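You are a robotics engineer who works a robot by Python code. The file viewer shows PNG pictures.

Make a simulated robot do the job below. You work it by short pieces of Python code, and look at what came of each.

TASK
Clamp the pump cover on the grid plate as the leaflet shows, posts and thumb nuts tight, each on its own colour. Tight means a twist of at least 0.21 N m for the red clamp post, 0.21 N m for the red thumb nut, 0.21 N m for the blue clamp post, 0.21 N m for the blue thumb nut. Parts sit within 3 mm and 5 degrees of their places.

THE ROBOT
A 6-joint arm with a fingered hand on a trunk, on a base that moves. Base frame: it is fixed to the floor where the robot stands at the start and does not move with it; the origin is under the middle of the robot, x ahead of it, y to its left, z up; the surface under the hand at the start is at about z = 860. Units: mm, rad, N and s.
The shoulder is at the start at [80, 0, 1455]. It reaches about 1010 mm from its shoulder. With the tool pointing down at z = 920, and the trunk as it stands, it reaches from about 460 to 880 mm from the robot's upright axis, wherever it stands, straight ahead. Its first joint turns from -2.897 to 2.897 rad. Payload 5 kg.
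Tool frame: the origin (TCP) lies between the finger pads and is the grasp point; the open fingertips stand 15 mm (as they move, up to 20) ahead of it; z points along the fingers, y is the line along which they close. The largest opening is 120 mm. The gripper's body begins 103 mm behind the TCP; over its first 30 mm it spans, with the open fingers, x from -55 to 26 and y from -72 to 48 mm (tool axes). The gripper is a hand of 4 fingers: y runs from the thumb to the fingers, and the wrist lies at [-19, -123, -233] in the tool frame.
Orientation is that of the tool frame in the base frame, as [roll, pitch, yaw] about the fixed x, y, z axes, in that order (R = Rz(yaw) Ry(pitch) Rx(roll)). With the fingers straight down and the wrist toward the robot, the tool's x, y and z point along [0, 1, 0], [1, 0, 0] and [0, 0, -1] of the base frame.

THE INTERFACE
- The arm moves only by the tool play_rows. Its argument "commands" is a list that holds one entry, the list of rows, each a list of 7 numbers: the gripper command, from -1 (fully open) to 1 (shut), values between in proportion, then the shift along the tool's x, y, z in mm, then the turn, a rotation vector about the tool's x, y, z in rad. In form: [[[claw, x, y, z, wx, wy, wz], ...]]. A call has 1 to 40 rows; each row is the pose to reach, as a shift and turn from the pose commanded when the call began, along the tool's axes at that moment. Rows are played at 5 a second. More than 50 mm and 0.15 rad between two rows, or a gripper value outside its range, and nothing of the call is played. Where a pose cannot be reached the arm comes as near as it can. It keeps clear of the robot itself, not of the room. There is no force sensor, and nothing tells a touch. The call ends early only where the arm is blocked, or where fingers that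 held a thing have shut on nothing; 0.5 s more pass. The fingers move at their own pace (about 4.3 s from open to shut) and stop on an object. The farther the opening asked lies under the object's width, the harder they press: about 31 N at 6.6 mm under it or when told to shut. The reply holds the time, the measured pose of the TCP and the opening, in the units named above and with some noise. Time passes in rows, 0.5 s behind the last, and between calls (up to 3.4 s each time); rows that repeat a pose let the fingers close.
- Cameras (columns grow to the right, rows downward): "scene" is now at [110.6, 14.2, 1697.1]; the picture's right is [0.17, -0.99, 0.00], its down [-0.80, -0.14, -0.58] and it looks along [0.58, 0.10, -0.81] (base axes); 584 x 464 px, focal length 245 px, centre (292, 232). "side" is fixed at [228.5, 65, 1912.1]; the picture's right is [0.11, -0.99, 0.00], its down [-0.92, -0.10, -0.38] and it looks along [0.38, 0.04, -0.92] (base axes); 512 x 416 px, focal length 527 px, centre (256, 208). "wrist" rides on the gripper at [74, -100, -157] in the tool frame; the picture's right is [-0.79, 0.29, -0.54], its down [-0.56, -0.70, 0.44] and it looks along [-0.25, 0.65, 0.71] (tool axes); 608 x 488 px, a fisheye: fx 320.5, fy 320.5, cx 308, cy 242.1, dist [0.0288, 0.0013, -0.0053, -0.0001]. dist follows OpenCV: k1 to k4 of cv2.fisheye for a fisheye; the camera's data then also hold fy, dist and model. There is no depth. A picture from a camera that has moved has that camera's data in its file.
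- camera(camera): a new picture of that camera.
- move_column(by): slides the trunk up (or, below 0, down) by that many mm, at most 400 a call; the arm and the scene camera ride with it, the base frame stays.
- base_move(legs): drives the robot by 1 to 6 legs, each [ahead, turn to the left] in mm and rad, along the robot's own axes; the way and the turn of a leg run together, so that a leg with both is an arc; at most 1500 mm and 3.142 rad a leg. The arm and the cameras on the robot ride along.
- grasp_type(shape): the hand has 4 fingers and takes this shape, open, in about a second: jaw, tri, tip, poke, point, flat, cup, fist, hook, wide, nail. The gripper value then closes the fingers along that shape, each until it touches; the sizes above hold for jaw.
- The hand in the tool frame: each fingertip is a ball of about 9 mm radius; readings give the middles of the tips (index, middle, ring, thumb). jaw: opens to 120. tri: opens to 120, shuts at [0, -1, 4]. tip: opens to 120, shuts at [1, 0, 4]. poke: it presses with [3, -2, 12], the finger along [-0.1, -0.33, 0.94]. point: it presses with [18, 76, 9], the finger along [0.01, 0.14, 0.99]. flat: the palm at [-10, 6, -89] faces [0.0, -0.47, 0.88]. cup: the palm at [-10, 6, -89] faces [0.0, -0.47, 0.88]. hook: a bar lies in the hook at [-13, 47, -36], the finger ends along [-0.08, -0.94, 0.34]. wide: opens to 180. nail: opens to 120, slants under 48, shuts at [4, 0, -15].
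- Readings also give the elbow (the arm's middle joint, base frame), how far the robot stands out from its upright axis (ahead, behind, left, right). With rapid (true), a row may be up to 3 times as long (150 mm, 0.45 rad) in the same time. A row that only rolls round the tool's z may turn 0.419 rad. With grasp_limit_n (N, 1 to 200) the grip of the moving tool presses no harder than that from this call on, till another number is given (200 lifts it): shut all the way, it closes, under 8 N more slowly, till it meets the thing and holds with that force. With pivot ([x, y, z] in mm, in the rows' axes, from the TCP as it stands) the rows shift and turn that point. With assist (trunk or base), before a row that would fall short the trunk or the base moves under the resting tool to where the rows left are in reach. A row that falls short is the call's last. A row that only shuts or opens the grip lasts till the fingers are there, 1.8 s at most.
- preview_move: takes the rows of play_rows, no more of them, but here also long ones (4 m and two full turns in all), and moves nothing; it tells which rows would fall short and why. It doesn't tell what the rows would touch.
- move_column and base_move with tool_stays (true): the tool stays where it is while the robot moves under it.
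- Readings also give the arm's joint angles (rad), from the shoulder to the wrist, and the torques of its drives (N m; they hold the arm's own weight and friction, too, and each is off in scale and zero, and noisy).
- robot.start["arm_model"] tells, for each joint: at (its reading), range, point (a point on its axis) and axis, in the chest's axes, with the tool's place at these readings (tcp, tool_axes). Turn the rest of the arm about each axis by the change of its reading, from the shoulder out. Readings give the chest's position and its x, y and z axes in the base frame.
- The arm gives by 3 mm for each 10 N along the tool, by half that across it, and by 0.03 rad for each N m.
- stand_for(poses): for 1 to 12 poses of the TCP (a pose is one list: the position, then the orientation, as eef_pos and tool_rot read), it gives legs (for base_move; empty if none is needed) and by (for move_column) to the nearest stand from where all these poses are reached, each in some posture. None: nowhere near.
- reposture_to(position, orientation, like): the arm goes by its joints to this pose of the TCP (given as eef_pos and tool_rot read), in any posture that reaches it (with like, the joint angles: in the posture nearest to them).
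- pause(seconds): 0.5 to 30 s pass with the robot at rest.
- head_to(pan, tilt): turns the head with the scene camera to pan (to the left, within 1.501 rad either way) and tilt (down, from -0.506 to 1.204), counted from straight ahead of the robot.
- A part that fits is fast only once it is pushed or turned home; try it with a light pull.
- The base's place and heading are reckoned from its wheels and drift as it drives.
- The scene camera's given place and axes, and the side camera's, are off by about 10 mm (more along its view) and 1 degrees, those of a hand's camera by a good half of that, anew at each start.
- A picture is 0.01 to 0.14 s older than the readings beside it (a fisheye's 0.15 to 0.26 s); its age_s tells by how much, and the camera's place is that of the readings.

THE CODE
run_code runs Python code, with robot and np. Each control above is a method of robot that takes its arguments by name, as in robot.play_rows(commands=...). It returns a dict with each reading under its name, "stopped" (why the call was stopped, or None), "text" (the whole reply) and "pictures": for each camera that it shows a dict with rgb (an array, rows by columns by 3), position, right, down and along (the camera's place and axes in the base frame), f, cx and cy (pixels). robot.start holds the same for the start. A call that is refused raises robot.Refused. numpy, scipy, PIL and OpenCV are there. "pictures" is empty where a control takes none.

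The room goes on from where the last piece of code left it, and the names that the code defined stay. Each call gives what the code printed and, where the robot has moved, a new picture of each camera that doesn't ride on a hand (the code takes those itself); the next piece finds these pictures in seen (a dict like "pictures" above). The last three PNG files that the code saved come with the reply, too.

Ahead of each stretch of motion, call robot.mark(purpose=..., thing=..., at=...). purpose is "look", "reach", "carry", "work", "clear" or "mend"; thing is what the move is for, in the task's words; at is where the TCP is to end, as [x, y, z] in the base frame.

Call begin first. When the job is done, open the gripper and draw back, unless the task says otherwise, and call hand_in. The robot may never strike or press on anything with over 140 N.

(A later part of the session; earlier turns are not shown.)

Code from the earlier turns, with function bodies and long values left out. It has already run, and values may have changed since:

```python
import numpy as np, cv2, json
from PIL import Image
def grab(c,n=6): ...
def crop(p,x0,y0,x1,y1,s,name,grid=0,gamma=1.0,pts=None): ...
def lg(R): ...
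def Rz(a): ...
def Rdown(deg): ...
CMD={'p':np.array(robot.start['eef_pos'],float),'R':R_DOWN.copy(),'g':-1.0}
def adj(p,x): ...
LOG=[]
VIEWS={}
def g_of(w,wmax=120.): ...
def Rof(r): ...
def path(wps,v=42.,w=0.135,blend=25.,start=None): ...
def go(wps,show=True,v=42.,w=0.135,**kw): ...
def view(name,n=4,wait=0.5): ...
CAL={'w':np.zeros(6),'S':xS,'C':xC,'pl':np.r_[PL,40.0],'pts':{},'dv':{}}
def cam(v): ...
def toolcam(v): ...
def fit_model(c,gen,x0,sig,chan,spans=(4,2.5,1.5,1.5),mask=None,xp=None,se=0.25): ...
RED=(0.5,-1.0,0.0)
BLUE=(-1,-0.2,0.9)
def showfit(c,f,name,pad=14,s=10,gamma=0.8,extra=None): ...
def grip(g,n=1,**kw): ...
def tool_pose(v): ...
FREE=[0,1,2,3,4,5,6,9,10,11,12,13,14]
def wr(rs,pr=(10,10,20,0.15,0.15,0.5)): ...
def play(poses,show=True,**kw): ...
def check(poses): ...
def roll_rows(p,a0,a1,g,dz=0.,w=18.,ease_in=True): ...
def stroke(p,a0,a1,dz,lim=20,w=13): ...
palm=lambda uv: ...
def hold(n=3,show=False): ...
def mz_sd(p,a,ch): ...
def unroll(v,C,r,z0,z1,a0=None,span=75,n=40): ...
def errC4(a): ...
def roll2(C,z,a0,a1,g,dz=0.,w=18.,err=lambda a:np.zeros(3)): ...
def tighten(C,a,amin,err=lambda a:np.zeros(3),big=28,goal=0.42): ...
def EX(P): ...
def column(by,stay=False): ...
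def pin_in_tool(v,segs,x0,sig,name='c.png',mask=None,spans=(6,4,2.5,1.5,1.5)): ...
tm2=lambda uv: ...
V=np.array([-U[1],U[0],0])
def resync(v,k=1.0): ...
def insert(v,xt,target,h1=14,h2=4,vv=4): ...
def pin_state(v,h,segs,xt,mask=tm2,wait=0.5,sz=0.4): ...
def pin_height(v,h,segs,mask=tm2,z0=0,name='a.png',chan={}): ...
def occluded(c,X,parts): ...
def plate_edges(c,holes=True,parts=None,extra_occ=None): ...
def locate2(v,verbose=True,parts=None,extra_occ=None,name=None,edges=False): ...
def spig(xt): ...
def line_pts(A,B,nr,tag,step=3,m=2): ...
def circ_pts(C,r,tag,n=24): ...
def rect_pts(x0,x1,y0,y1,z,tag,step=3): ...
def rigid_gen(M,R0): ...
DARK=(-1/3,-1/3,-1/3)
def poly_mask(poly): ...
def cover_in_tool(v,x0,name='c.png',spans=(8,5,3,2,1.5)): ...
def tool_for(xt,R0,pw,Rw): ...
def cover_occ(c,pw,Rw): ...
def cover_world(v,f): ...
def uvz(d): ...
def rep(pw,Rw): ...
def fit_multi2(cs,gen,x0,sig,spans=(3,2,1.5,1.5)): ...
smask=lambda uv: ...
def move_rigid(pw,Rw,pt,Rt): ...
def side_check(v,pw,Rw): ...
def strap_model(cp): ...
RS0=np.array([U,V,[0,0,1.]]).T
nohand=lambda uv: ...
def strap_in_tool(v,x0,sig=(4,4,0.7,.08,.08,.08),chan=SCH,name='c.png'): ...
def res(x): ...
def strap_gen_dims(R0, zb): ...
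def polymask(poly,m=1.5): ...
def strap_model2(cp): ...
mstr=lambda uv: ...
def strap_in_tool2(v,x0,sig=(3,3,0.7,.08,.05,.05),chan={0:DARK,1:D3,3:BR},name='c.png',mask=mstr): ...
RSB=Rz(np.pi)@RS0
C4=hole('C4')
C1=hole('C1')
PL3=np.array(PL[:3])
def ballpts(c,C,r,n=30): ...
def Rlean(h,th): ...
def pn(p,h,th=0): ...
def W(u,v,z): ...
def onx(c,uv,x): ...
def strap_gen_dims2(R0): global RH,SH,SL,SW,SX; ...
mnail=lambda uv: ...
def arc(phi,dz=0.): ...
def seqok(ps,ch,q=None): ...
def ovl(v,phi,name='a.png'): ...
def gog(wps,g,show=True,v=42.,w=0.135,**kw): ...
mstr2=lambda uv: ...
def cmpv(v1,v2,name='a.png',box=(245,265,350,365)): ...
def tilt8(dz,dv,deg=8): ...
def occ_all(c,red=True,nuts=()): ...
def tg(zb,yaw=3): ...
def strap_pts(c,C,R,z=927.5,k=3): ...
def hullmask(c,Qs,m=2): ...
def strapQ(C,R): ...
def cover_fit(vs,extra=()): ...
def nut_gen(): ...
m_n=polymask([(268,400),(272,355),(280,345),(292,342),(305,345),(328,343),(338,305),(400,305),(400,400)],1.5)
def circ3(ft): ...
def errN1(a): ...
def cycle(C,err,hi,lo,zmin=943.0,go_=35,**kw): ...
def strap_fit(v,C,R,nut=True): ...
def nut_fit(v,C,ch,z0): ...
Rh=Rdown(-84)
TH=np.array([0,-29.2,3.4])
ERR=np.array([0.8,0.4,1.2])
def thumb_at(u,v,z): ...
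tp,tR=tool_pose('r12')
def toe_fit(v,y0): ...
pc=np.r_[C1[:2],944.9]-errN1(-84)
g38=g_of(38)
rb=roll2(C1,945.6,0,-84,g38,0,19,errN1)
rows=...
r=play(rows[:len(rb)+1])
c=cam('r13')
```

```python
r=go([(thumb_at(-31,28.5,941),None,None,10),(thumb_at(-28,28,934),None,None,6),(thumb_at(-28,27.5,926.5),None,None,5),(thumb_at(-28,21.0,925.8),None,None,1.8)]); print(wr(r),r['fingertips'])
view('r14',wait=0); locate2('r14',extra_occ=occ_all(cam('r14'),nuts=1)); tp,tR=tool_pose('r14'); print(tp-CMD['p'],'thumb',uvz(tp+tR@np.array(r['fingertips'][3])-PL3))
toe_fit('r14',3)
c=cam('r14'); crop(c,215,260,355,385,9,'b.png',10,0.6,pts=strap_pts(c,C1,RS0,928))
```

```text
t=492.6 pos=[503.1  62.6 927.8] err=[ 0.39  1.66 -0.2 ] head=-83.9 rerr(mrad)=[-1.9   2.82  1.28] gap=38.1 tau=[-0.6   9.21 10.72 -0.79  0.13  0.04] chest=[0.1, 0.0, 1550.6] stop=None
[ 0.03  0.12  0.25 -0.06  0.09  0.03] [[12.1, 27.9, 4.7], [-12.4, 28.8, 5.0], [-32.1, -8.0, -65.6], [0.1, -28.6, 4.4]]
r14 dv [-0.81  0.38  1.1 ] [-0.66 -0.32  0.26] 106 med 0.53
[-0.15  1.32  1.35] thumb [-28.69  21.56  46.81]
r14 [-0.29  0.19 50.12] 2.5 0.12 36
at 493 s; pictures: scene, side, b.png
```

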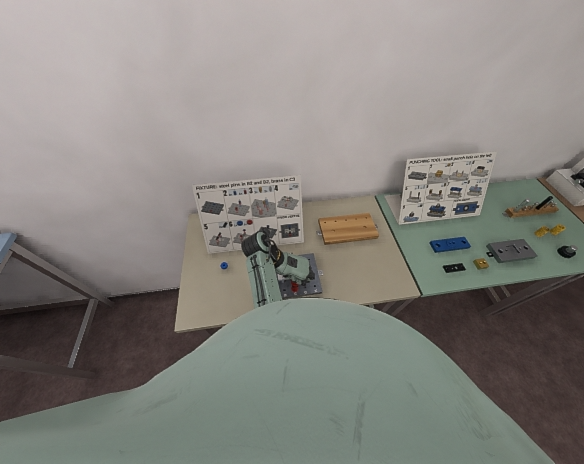

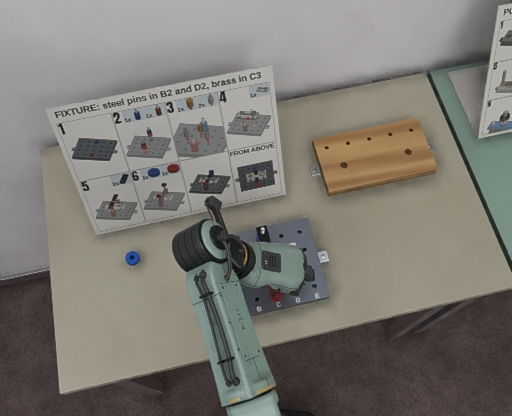

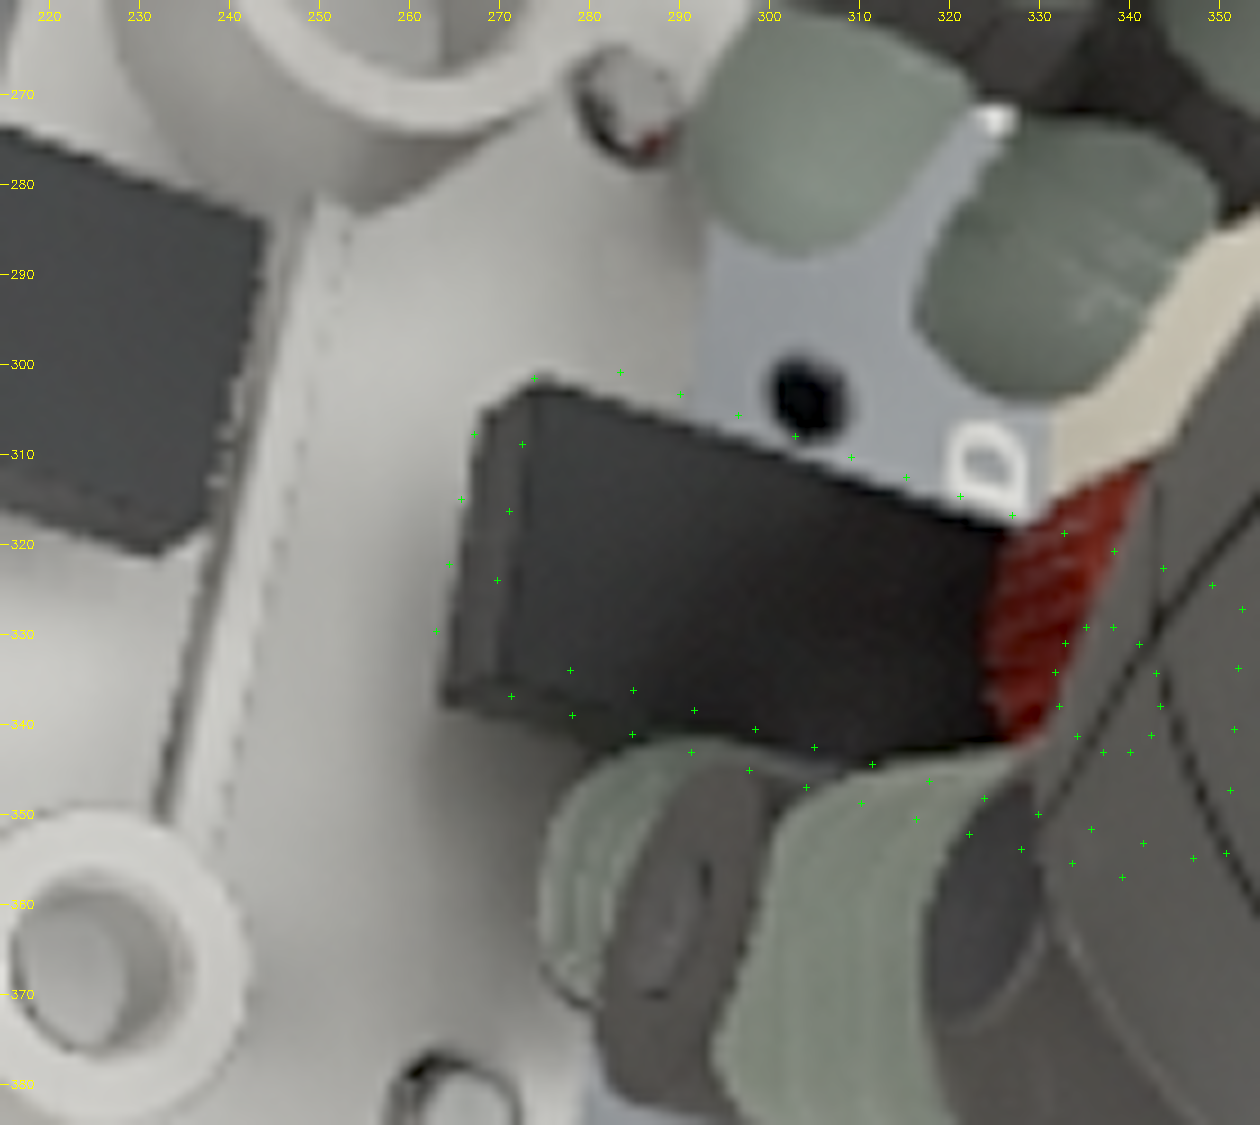

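```python
pc=np.r_[C1[:2],945.8]-errN1(-84)
rows=path([(thumb_at(-28,20.0,925.8),None,None,1.0)])
rows+=[rows[-1]]+path([(thumb_at(-28,26.5,927.5),None,None,5),(thumb_at(-29,28.3,937),None,None,8),(thumb_at(-33,28.5,942.5),None,None,10),(pc,None,None,10)],start=rows[-1])
assert check(rows); r=play(rows)
view('r15',wait=0); locate2('r15',extra_occ=occ_all(cam('r15'),nuts=1)); F=strap_fit('r15',C1,RS0)
assert abs(np.degrees(F['x'][5]))<2.6
robot.mark(purpose='work',thing='red thumb nut',at=[float(C1[0]),float(C1[1]),945.5])
rows=roll2(C1,945.8,-84,78,g_of(33),0,19,errN1); pc=np.r_[C1[:2],944.3]-errN1(78)
rows+=[(pc,Rdown(78),g_of(33)),(pc,Rdown(78),1.0)]+roll2(C1,944.3,78,-2,1.0,-0.2,12,errN1)
assert check(rows); r=play(rows,grasp_limit_n=200); print(wr(r),r['fingertips'])
view('r16',wait=0); crop(cam('r16'),235,260,365,385,9,'b.png',10,0.6)
```

```text
t=494.9 pos=[475.8  62.5 948. ] err=[-0.37  2.1   2.2 ] head=-83.9 rerr(mrad)=[-1.69  0.83  1.28] gap=38.1 tau=[-0.89  9.19 10.12 -0.75  0.02 -0.04] chest=[-0.1, -0.1, 1550.6] stop=None
r15 dv [1.3  0.79 0.13] [-0.91 -0.35  0.4 ] 120 med 0.6
r15 strap [-0.28  0.03 50.38] rot [-0.02 -0.01 -0.15] 0.15 40
t=501.3 pos=[475.7  59.  945.7] err=[ 0.16 -0.73  1.6 ] head=-1.7 rerr(mrad)=[ 1.98 -0.66  5.11] gap=19.2 tau=[ 0.39  4.36 12.75  0.31  1.89 -0.04] chest=[-0.1, 0.0, 1550.6] stop=None
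[-0.19  0.84 -0.97 -0.19  0.03 -0.1 ] [[12.2, 18.1, 4.6], [-12.2, 18.6, 4.4], [-33.0, -5.4, -77.7], [-1.2, -19.8, 2.8]]
at 501 s; pictures: scene, side, b.png
```

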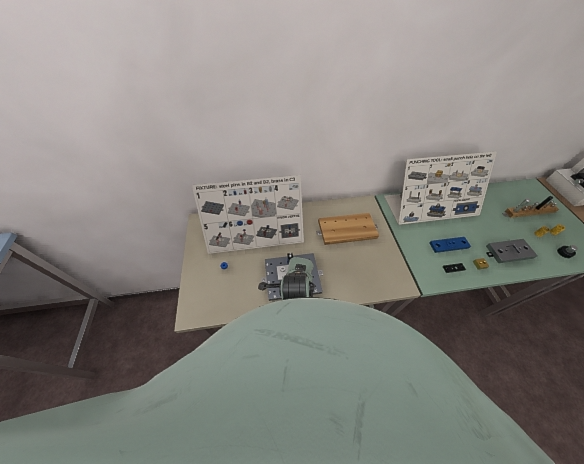

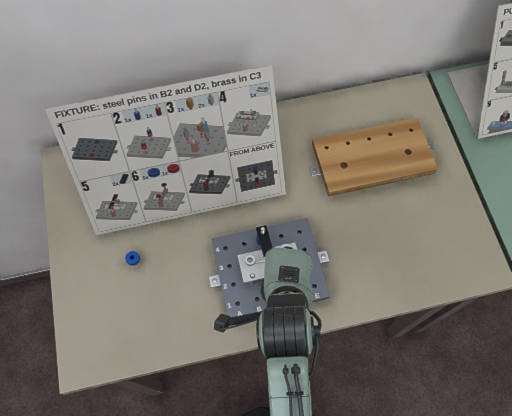

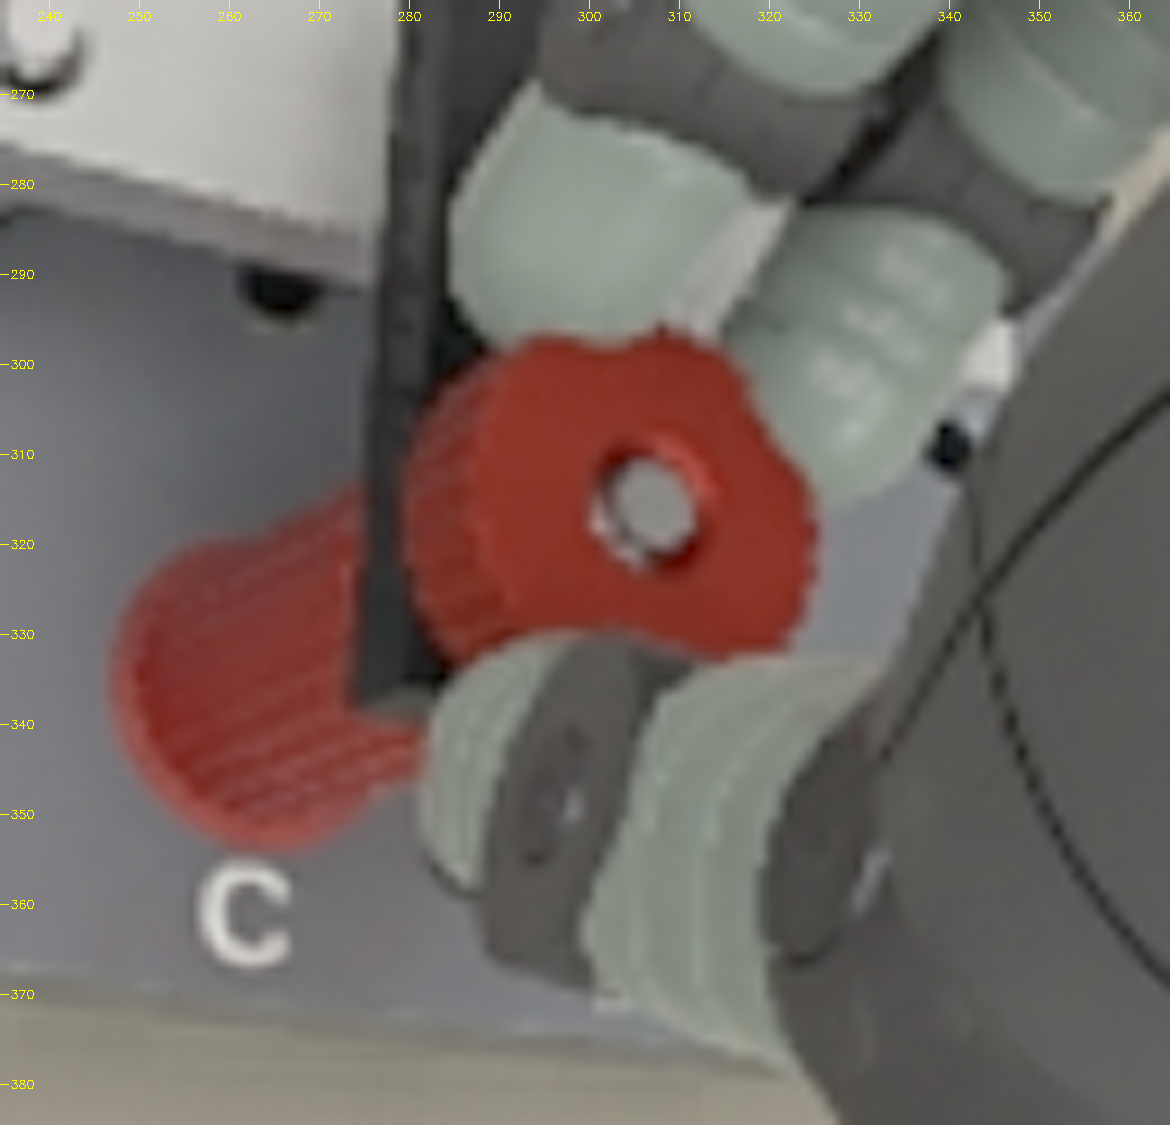

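```python
locate2('r16',extra_occ=occ_all(cam('r16'),nuts=1)); strap_fit('r16',C1,RS0)
def twist(r): return wr(r)[5],lg(Rof(r)@r['cmd_R'].T)[2]*1000,r['fingertips'][3][0]
a=-2.
for st in (18,14,10):
    r=play(roll2(C1,CMD['p'][2],a,a-st,1.0,0,8,errN1)); a-=st; m,ye,th=twist(LOG[-1]); print('  ',a,wr(r),round(ye,1),r['fingertips'])
    if (m>0.36 and ye>12) or th<-7: break
view('r17',wait=0); locate2('r17',extra_occ=occ_all(cam('r17'),nuts=1)); strap_fit('r17',C1,RS0); c=cam('r17'); crop(c,225,250,365,385,8,'b.png',10,0.6,pts=strap_pts(c,C1,RS0,928))
```

```text
r16 dv [0.5  0.71 1.01] [ 0.33 -0.26  0.72] 91 med 0.38
r16 strap [ 0.11  0.08 49.86] rot [ 0.02 -0.12 -1.51] 0.17 32
t=502.6 pos=[476.8  61.1 946.1] err=[1.22 1.16 2.  ] head=-19.4 rerr(mrad)=[ 0.6  -7.22 10.26] gap=17.8 tau=[-0.42  3.74 11.17 -0.15  1.09  0.06] chest=[-0.1, 0.2, 1550.6] stop=None
   -20.0 [ 0.22  0.13  1.67 -0.02 -0.03  0.16] 10.3 [[11.7, 16.9, 5.2], [-12.2, 18.6, 4.4], [-33.0, -5.4, -77.7], [-2.7, -20.1, 2.8]]
t=503.6 pos=[477.   61.5 946.2] err=[1.34 1.41 2.1 ] head=-33.6 rerr(mrad)=[ 4.1  -4.66  6.61] gap=17.6 tau=[ 0.82  4.59 11.3  -1.37  0.79  0.06] chest=[0.0, 0.7, 1550.6] stop=None
   -34.0 [-0.8   3.31  0.62  0.01 -0.01  0.23] 6.6 [[13.8, 17.7, 5.6], [-12.2, 18.6, 4.4], [-33.0, -5.4, -77.7], [-1.8, -20.0, 3.4]]
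t=504.4 pos=[477.2  62.4 945.5] err=[1.46 2.21 1.4 ] head=-43.4 rerr(mrad)=[-3.27  0.92 10.15] gap=18.3 tau=[ 1.55  4.06 10.84 -1.28 -0.02  0.03] chest=[0.0, 0.6, 1549.7] stop=None
   -44.0 [ 1.42  3.79  0.21 -0.13 -0.09  0.24] 10.2 [[11.5, 15.4, 4.1], [-12.2, 18.6, 4.4], [-33.0, -5.4, -77.7], [2.0, -20.1, 3.0]]
r17 dv [1.41 1.   1.19] [-0.74 -1.2  21.95] 109 med 0.42
r17 strap [-0.    0.16 50.72] rot [-0.2  -0.08 -1.88] 0.11 48
at 504 s; pictures: scene, side, b.png
```

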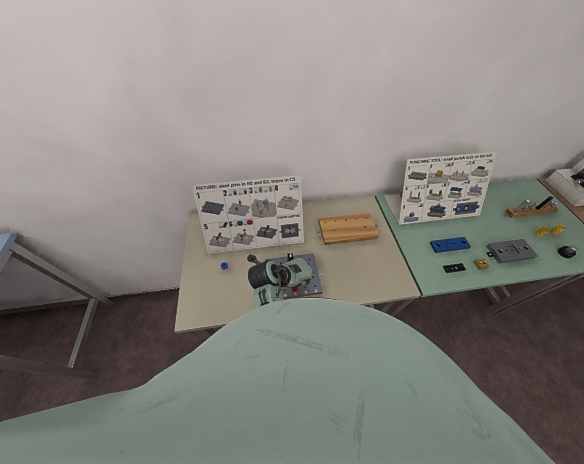

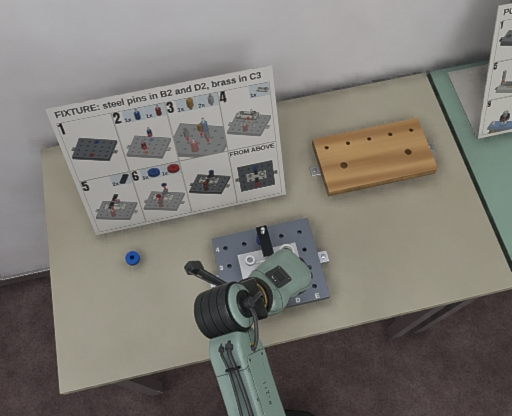

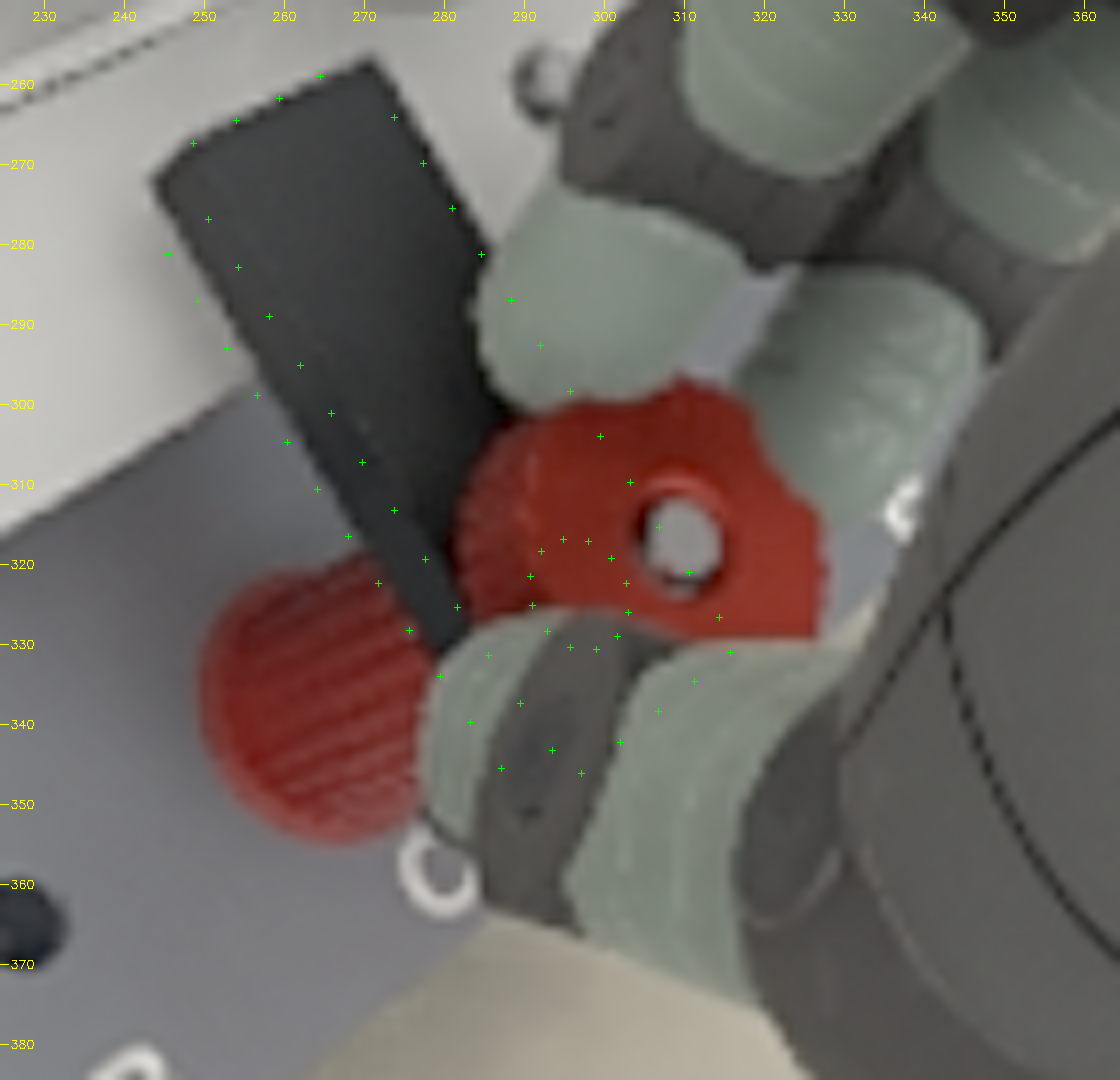

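```python
g33=g_of(33); z=CMD['p'][2]
def errN1b(a): return errN1(a)+[0.2,0.3,0]
rb=roll2(C1,z,-44,-56,g33,0,12,errN1b); pc=np.r_[C1[:2],940.3]-errN1b(-56)
rows=[(CMD['p'],CMD['R'],g33)]+rb+[(pc+[0,0,1.5],Rdown(-56),g33),(pc,Rdown(-56),g33)]
print(check(rows+roll2(C1,940.3,-56,-88,1.0,0,8,errN1b)))
r=play(rows); print(wr(r),twist(LOG[-1]),r['fingertips']); FREE.append(len(LOG)-1)
assert wr(r)[2]<2
r=play([(pc,Rdown(-56),1.0)]+roll2(C1,940.3,-56,-70,1.0,0,7,errN1b)); a=-70.; print('  ',a,wr(r),twist(LOG[-1]),r['fingertips'])
for st in (9,8):
    m,ye,th=twist(LOG[-1])
    if (m>0.40 and ye>13) or th<-7: break
    r=play(roll2(C1,940.3,a,a-st,1.0,0,7,errN1b)); a-=st; print('  ',a,wr(r),twist(LOG[-1]),r['fingertips'])
view('r18'); print(wr(LOG[-1]),twist(LOG[-1])); locate2('r18',extra_occ=occ_all(cam('r18'),nuts=1)); strap_fit('r18',C1,RS0); c=cam('r18'); crop(c,205,250,365,385,8,'b.png',10,0.6,pts=strap_pts(c,C1,RS0,928))
print('yaw lag by vision',lg(tool_pose('r18')[1]@CMD['R'].T)*1000)
```

```text
True
t=506.6 pos=[475.7  60.7 941.6] err=[0.05 0.72 1.3 ] head=-55.9 rerr(mrad)=[0.49 0.33 2.59] gap=34.7 tau=[-0.03  5.76 11.17 -0.73  0.76 -0.1 ] chest=[0.2, 0.8, 1549.4] stop=None
[-0.21  0.82  0.63 -0.15  0.02 -0.14] (np.float64(-0.13906867241107412), np.float64(2.5880542461759886), 1.6) [[11.9, 26.4, 4.8], [-10.9, 25.4, 4.5], [-33.4, -8.4, -66.4], [1.6, -27.7, 2.8]]
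t=508.9 pos=[476.9  61.8 942.1] err=[1.1  1.74 1.8 ] head=-69.7 rerr(mrad)=[-3.62 -3.46  5.93] gap=20.2 tau=[ 0.8   7.03 10.72 -1.39 -0.42  0.06] chest=[-0.2, 0.7, 1550.6] stop=None
   -70.0 [ 1.37  2.49 -1.62 -0.06 -0.11  0.25] (np.float64(0.25264524381367576), np.float64(5.929544539000612), -4.4) [[11.7, 18.2, 3.7], [-11.7, 18.9, 4.3], [-33.3, -5.9, -78.2], [-4.4, -19.0, 1.5]]
t=510.0 pos=[476.2  60.9 941.4] err=[0.29 0.81 1.1 ] head=-78.5 rerr(mrad)=[-4.3   3.22  9.02] gap=19.8 tau=[ 1.45  8.42 10.91 -1.48 -0.27  0.13] chest=[-0.3, 0.9, 1550.6] stop=None
   -79.0 [-0.11  3.01 -1.84 -0.17 -0.14  0.25] (np.float64(0.24806659992622113), np.float64(9.020945874215176), -3.0) [[10.9, 17.8, 3.8], [-12.1, 18.4, 4.0], [-32.3, -5.2, -78.1], [-3.0, -19.8, 1.4]]
t=511.0 pos=[477.7  61.5 941.3] err=[1.7 1.4 1. ] head=-86.2 rerr(mrad)=[-3.59 -0.21 13.64] gap=19.6 tau=[-0.24  9.1  10.72 -0.94 -0.53  0.19] chest=[-0.3, 0.3, 1550.6] stop=None
   -87.0 [ 1.16  0.03 -2.   -0.04 -0.04  0.36] (np.float64(0.35656967523895594), np.float64(13.64010776880583), -0.8) [[10.9, 17.8, 3.8], [-12.1, 18.4, 4.0], [-32.3, -5.2, -78.1], [-0.8, -19.8, 2.9]]
t=511.5 pos=[477.8  61.5 941.3] err=[1.8 1.4 1. ] head=-86.2 rerr(mrad)=[-3.59 -0.21 13.64] gap=19.6 tau=[-0.35  8.9  10.62 -1.   -0.33  0.16] chest=[-0.2, 0.2, 1550.6] stop=None
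[ 0.67  0.31 -1.33 -0.01  0.    0.26] (np.float64(0.26213996569150233), np.float64(13.64010776880583), -0.8)
r18 dv [0.42 0.27 0.99] [-0.13  0.2   2.15] 116 med 0.52
r18 strap [-0.08  0.18 50.69] rot [-0.02 -0.18 -2.18] 0.16 40
yaw lag by vision [-2.37  0.13 12.96]
at 512 s; pictures: scene, side, b.png
```

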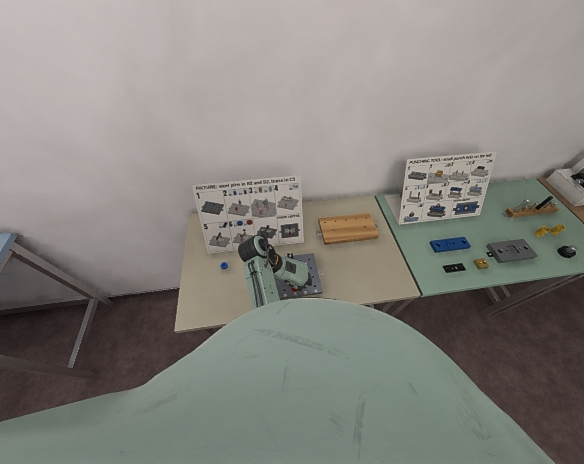

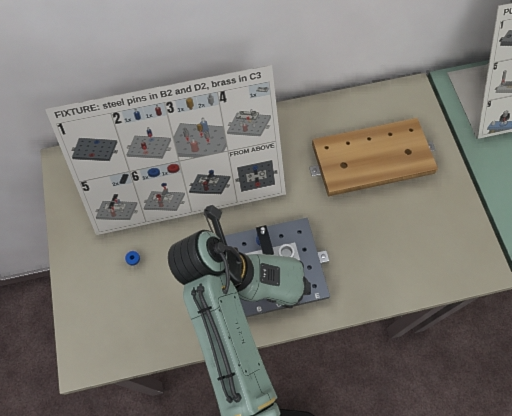

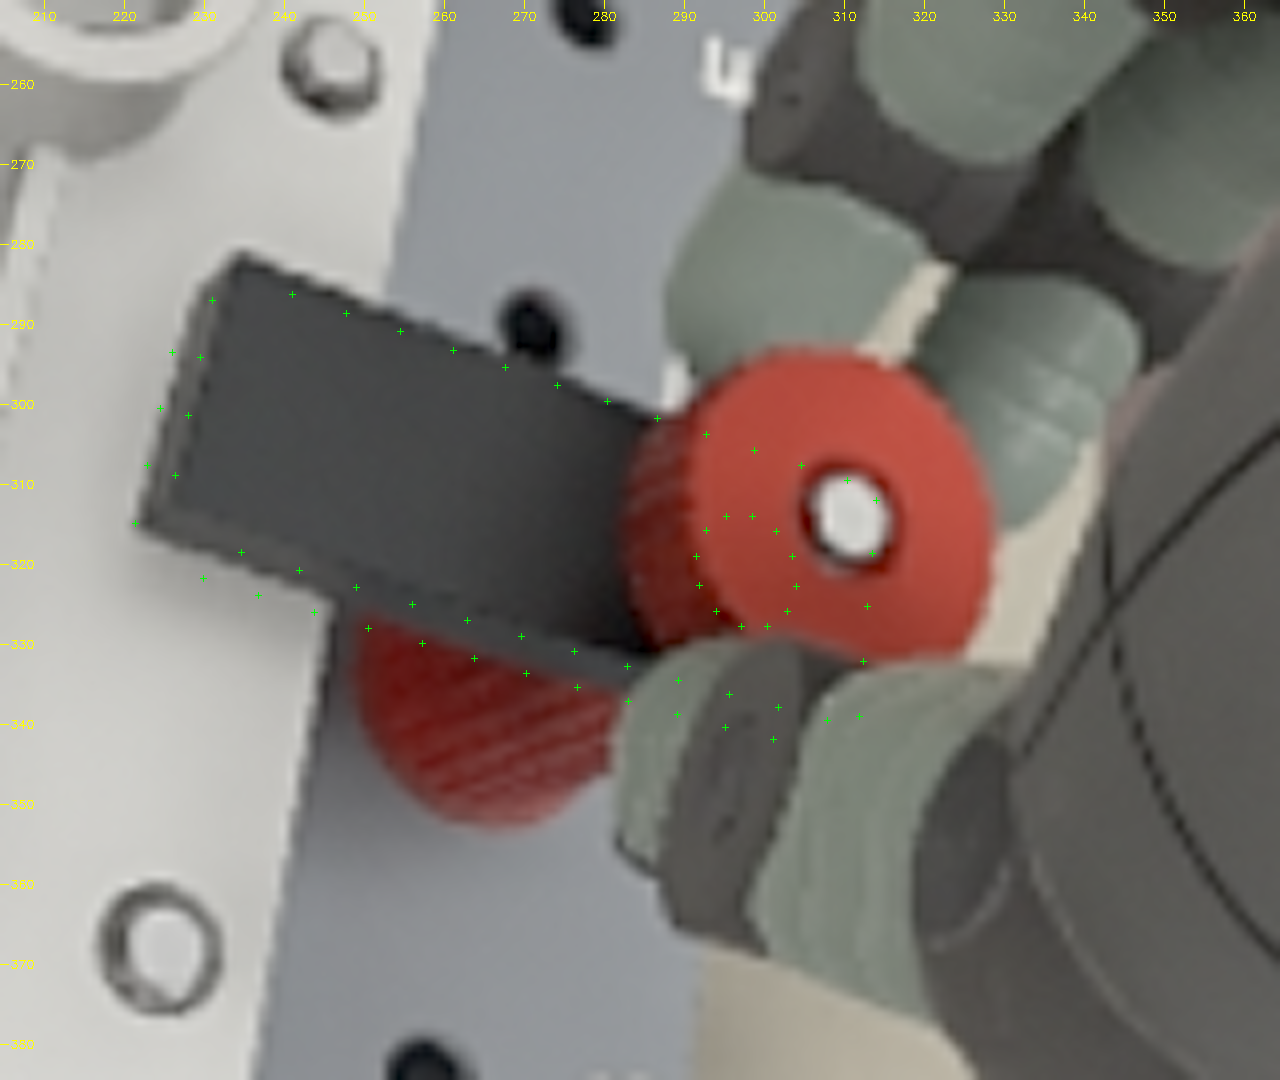

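```python
def errN1c(a): return errN1(a)+[0.3,0.0,0]
pc=np.r_[C1[:2],939.8]-errN1c(-57)
rows=[(CMD['p'],CMD['R'],g33)]+roll2(C1,940.3,-87,-57,g33,-0.5,14,errN1c)+[(pc,Rdown(-57),1.0)]+roll2(C1,939.8,-57,-72,1.0,0,7,errN1c)
assert check(rows); r=play(rows); a=-72.; print('  ',a,wr(r),np.round(twist(LOG[-1]),2),r['fingertips']); view('r19',wait=0); vs=['r19']
for st in (8,7):
    m,ye,th=twist(LOG[-1])
    if (m>0.42 and ye>14) or th<-7: break
    r=play(roll2(C1,939.8,a,a-st,1.0,0,7,errN1c)); a-=st; print('  ',a,wr(r),np.round(twist(LOG[-1]),2),r['fingertips']); vs.append('r19_%d'%st); view(vs[-1],wait=0)
for v in vs: locate2(v,extra_occ=occ_all(cam(v),nuts=1)); strap_fit(v,C1,RS0)
Image.fromarray(np.hstack([crop(VIEWS[v],275,280,335,360,8,None,10,0.6) for v in vs])).save('b.png')
```

```text
t=516.4 pos=[475.6  61.8 941. ] err=[-0.13  1.43  1.2 ] head=-71.5 rerr(mrad)=[-4.05 -2.39  8.84] gap=19.1 tau=[ 0.31  6.57  9.93 -1.3  -0.43  0.12] chest=[-0.3, 0.8, 1550.6] stop=None
   -72.0 [ 1.17  2.29  0.35  0.06 -0.04  0.31] [ 0.31  8.84 -4.2 ] [[13.1, 18.1, 3.9], [-12.2, 19.3, 5.1], [-33.7, -5.2, -76.9], [-4.2, -19.2, 2.5]]
t=517.4 pos=[478.4  61.7 941.5] err=[2.58 1.31 1.7 ] head=-79.3 rerr(mrad)=[-4.78 -4.94 12.46] gap=19.9 tau=[ 0.53  4.73  9.66 -1.11 -1.85 -0.08] chest=[0.2, 0.7, 1549.8] stop=None
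   -80.0 [ 6.44  2.92 -1.7  -0.05 -0.04  0.28] [ 0.28 12.46  2.8 ] [[11.2, 17.9, 3.8], [-11.6, 20.3, 5.3], [-33.7, -5.2, -76.9], [2.8, -18.7, 2.9]]
t=518.1 pos=[478.2  61.5 941.6] err=[2.3 1.1 1.8] head=-86.2 rerr(mrad)=[ 2.82 -3.84 13.65] gap=19.7 tau=[ 0.86  6.06  9.32 -0.78 -1.44  0.1 ] chest=[-0.2, 0.5, 1549.8] stop=None
   -87.0 [ 4.01  2.23  0.46 -0.13 -0.09  0.43] [ 0.43 13.65  0.8 ] [[11.2, 17.9, 3.8], [-11.6, 20.3, 5.3], [-33.7, -5.2, -76.9], [0.8, -19.2, 3.0]]
r19 dv [1.05 0.91 0.41] [-0.33 -0.16  5.5 ] 108 med 0.53
r19 strap [-0.53  0.42 50.78] rot [-0.16 -0.21 -1.99] 0.07 50
r19_8 dv [1.36 1.42 0.5 ] [-0.42 -0.14 10.94] 111 med 0.61
r19_8 strap [-0.37  0.42 50.76] rot [-0.09 -0.2  -2.16] 0.09 40
r19_7 dv [-0.5  -0.08 -0.42] [ 0.91  0.48 23.53] 45 med 0.49
r19_7 strap [-2.08  0.38 50.88] rot [ 0.11  0.25 -3.97] 0.16 38
at 518 s; pictures: scene, side, b.png
```

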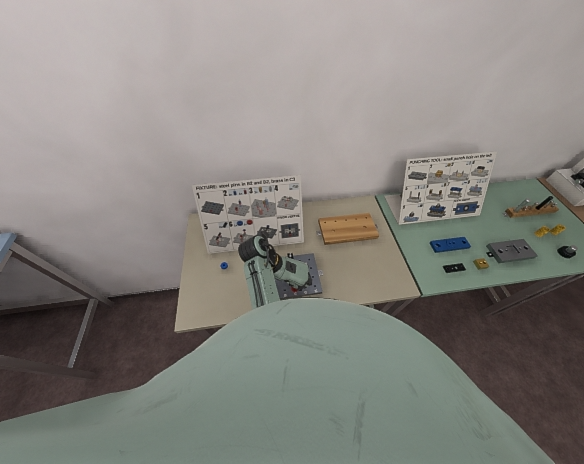

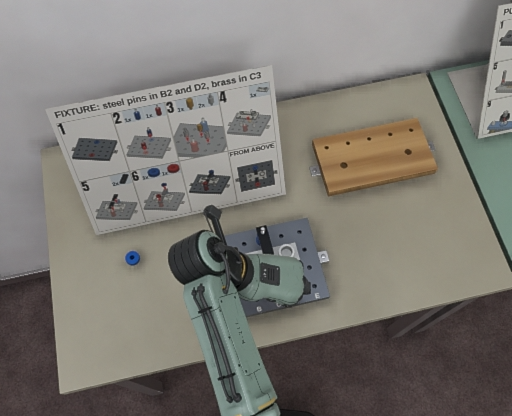

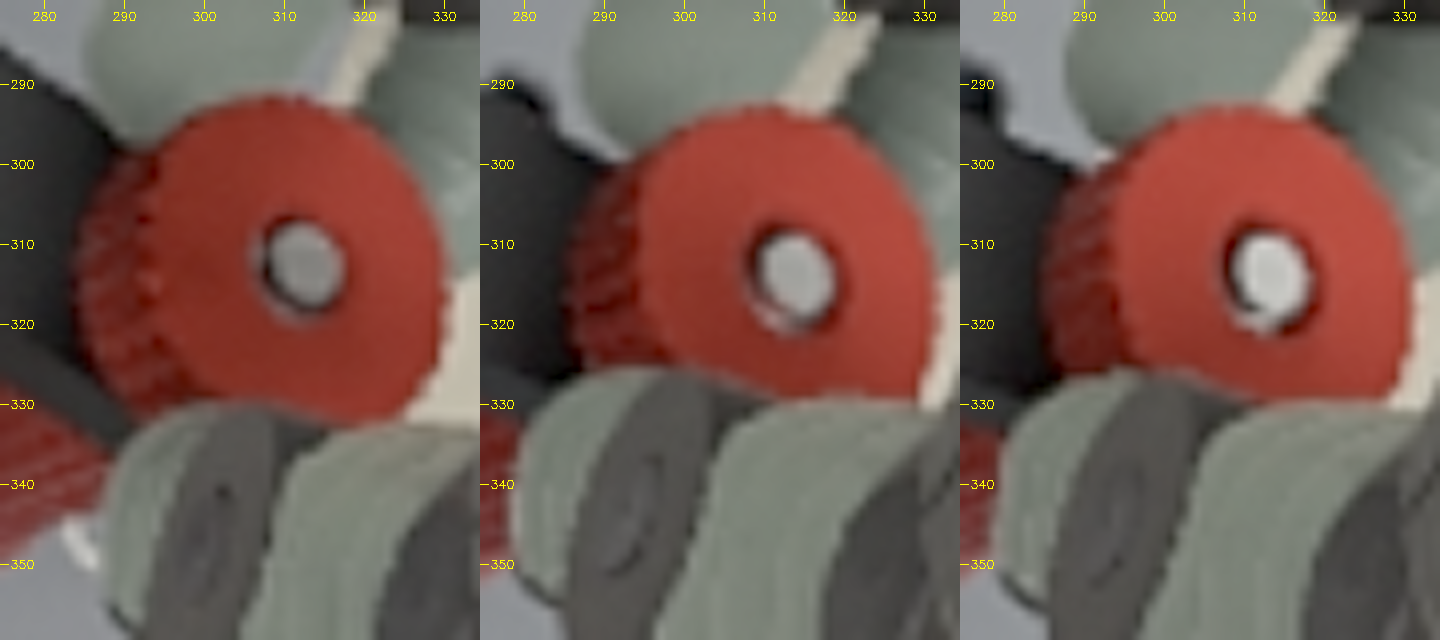

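```python
view('r20'); print(wr(LOG[-2:]),np.round(twist(LOG[-1]),2)); locate2('r20',extra_occ=occ_all(cam('r20'),nuts=1)); strap_fit('r20',C1,RS0); strap_fit('r20',C4,RSB,False)
print('yaw lag by vision',lg(tool_pose('r20')[1]@CMD['R'].T)*1000,'free:',lg(tool_pose('r15')[1]@VIEWS['r15']['r']['cmd_R'].T)*1000,lg(tool_pose('r11')[1]@VIEWS['r11']['r']['cmd_R'].T)*1000)
for v in ('r10','r13','r18','r20'): nut_fit(v,C1,RED,943)
c=cam('r20'); crop(c,205,250,365,385,8,'b.png',10,0.6,pts=strap_pts(c,C1,RS0,928))
```

```text
t=518.6 pos=[478.2  61.5 941.6] err=[2.3 1.1 1.8] head=-86.2 rerr(mrad)=[ 2.71 -1.84 13.64] gap=19.7 tau=[ 0.56  6.51  9.3  -0.81 -1.63  0.01] chest=[-0.2, 0.6, 1549.8] stop=None
[ 4.02  2.22 -0.1  -0.15 -0.19  0.45] [ 0.39 13.64  0.8 ]
r20 dv [1.37 0.94 0.84] [-0.4  -0.01  4.05] 121 med 0.67
r20 strap [-0.18  0.32 50.69] rot [-0.02 -0.25 -2.39] 0.13 38
r20 strap [ 0.19  0.15 49.98] rot [-0.04  0.16  1.28] 0.16 84
yaw lag by vision [ 1.17 -0.9  13.84] free: [-1.96  0.56  1.21] [-3.53  2.1   4.38]
r10 nut [ 0.24 -0.15] [55.86 65.27] 14.77 0.18 22
r13 nut [ 0.24 -0.15] [55.77 65.29] 14.8 0.15 21
r18 nut [ 0.2  -0.14] [55.39 65.12] 14.75 0.14 17
r20 nut [ 0.13 -0.1 ] [55.63 65.62] 14.56 0.18 19
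at 519 s; pictures: scene, side, b.png
```

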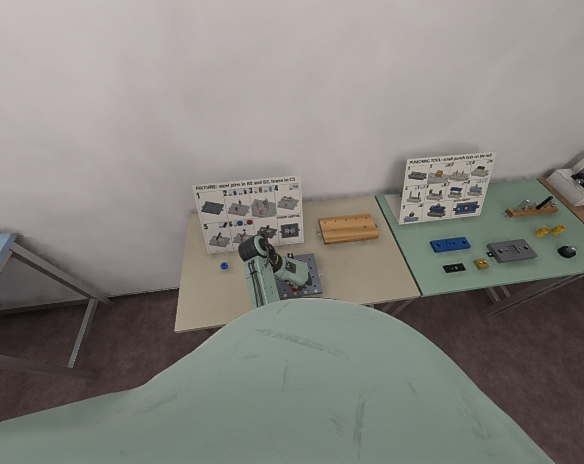

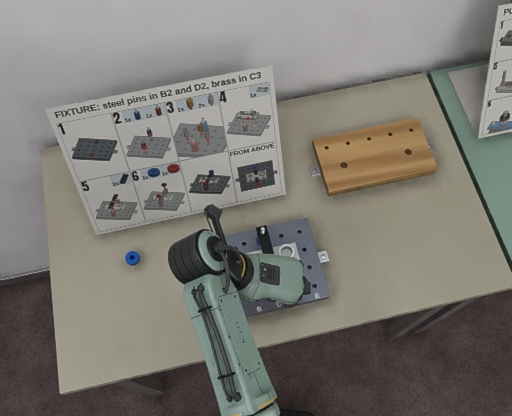

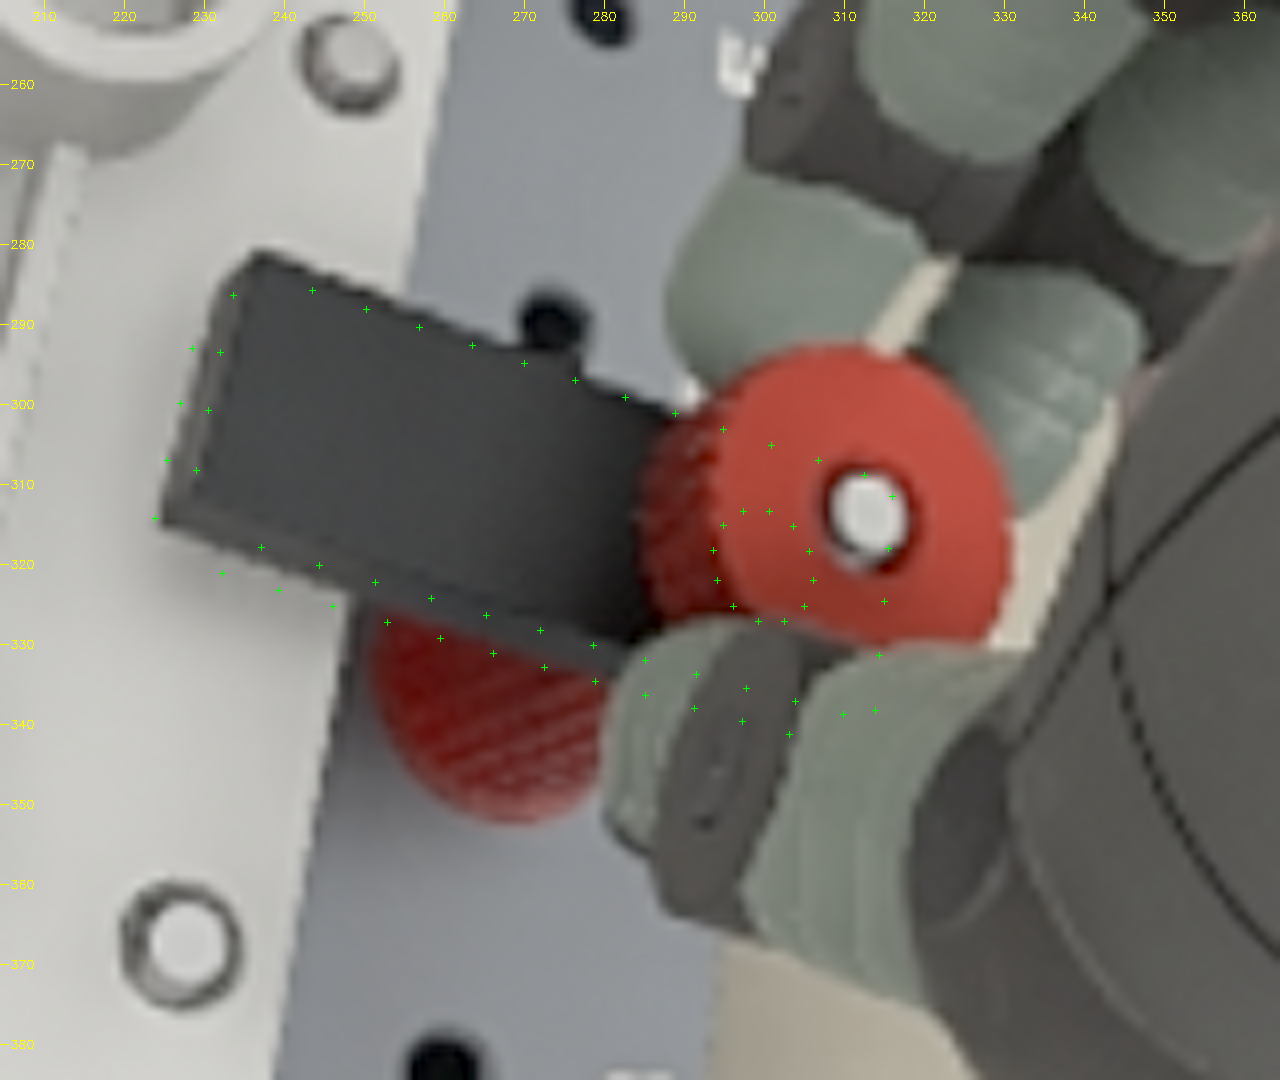

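```python
p0=CMD['p'].copy()
robot.mark(purpose='clear',thing='red thumb nut',at=[float(p0[0]),float(p0[1]),966.0])
r=grip(g_of(41))
NB=np.array([527.0,366.8,874.0]); HB=40.; pg=NB-Rdown(HB)@np.array([0,0.8,0])-[0.2,0.6,0]
rows=path([(p0+[0,0,23],-84,None,12),(np.r_[(p0+0.12*(pg-p0))[:2],972],-66,None),(np.r_[(p0+0.45*(pg-p0))[:2],955],-22,None),(np.r_[(p0+0.94*(pg-p0))[:2],908],HB-6,None),(np.r_[pg[:2],895],HB,None,20)])
assert check(rows)
robot.mark(purpose='reach',thing='blue thumb nut',at=[float(pg[0]),float(pg[1]),875.0])
r=play(rows); FREE.append(len(LOG)-1)
view('b1'); c=cam('b1')
F1=fit_model(c,nut_gen(),np.r_[NB[:2],864.5,873.9,14.6],[3,3,3,0.3,2],{0:BLUE},mask=m_n); print(F1['x'],F1['med'],F1['n']); showfit(c,F1,'a.png',pad=28,gamma=0.7)
tp,tR=tool_pose('b1'); nt=tR.T@(np.r_[F1['x'][:2],F1['x'][3]]-tp); print(tp-CMD['p'],nt)
S=adj(grab('side',8),CAL['S']); crop(S,230,215,310,310,12,'s.png',10,0.8,pts=np.vstack([strap_pts(S,C4,RSB,k=7),strap_pts(S,C1,RS0,k=7)]))
```

```text
t=520.1 pos=[475.9  62.2 941.9] err=[-0.   1.8  2.1] head=-86.7 rerr(mrad)=[3.42 3.19 4.63] gap=42.6 tau=[-0.77  9.01 10.32 -0.73  0.01 -0.06] chest=[-0.6, 0.8, 1549.5] stop=None
t=524.6 pos=[526.7 364.6 897.8] err=[ 0.51 -1.09  2.8 ] head=40.2 rerr(mrad)=[-2.68 -1.48  4.07] gap=42.5 tau=[-1.28 12.86 11.83  0.6   1.68 -0.02] chest=[-0.7, 0.6, 1549.5] stop=None
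t=525.1 pos=[526.5 366.9 896.6] err=[0.31 1.21 1.6 ] head=40.0 rerr(mrad)=[-0.39 -1.1   0.07] gap=42.5 tau=[-0.62 11.96 12.42  0.55  1.65  0.01] chest=[-0.6, 0.8, 1549.5] stop=None
[526.18 366.37 864.   873.9   14.56] 0.07551371249783778 43
[0.08 0.41 1.5 ] [ 0.29  0.11 22.6 ]
at 525 s; pictures: scene, side, a.png, s.png
```

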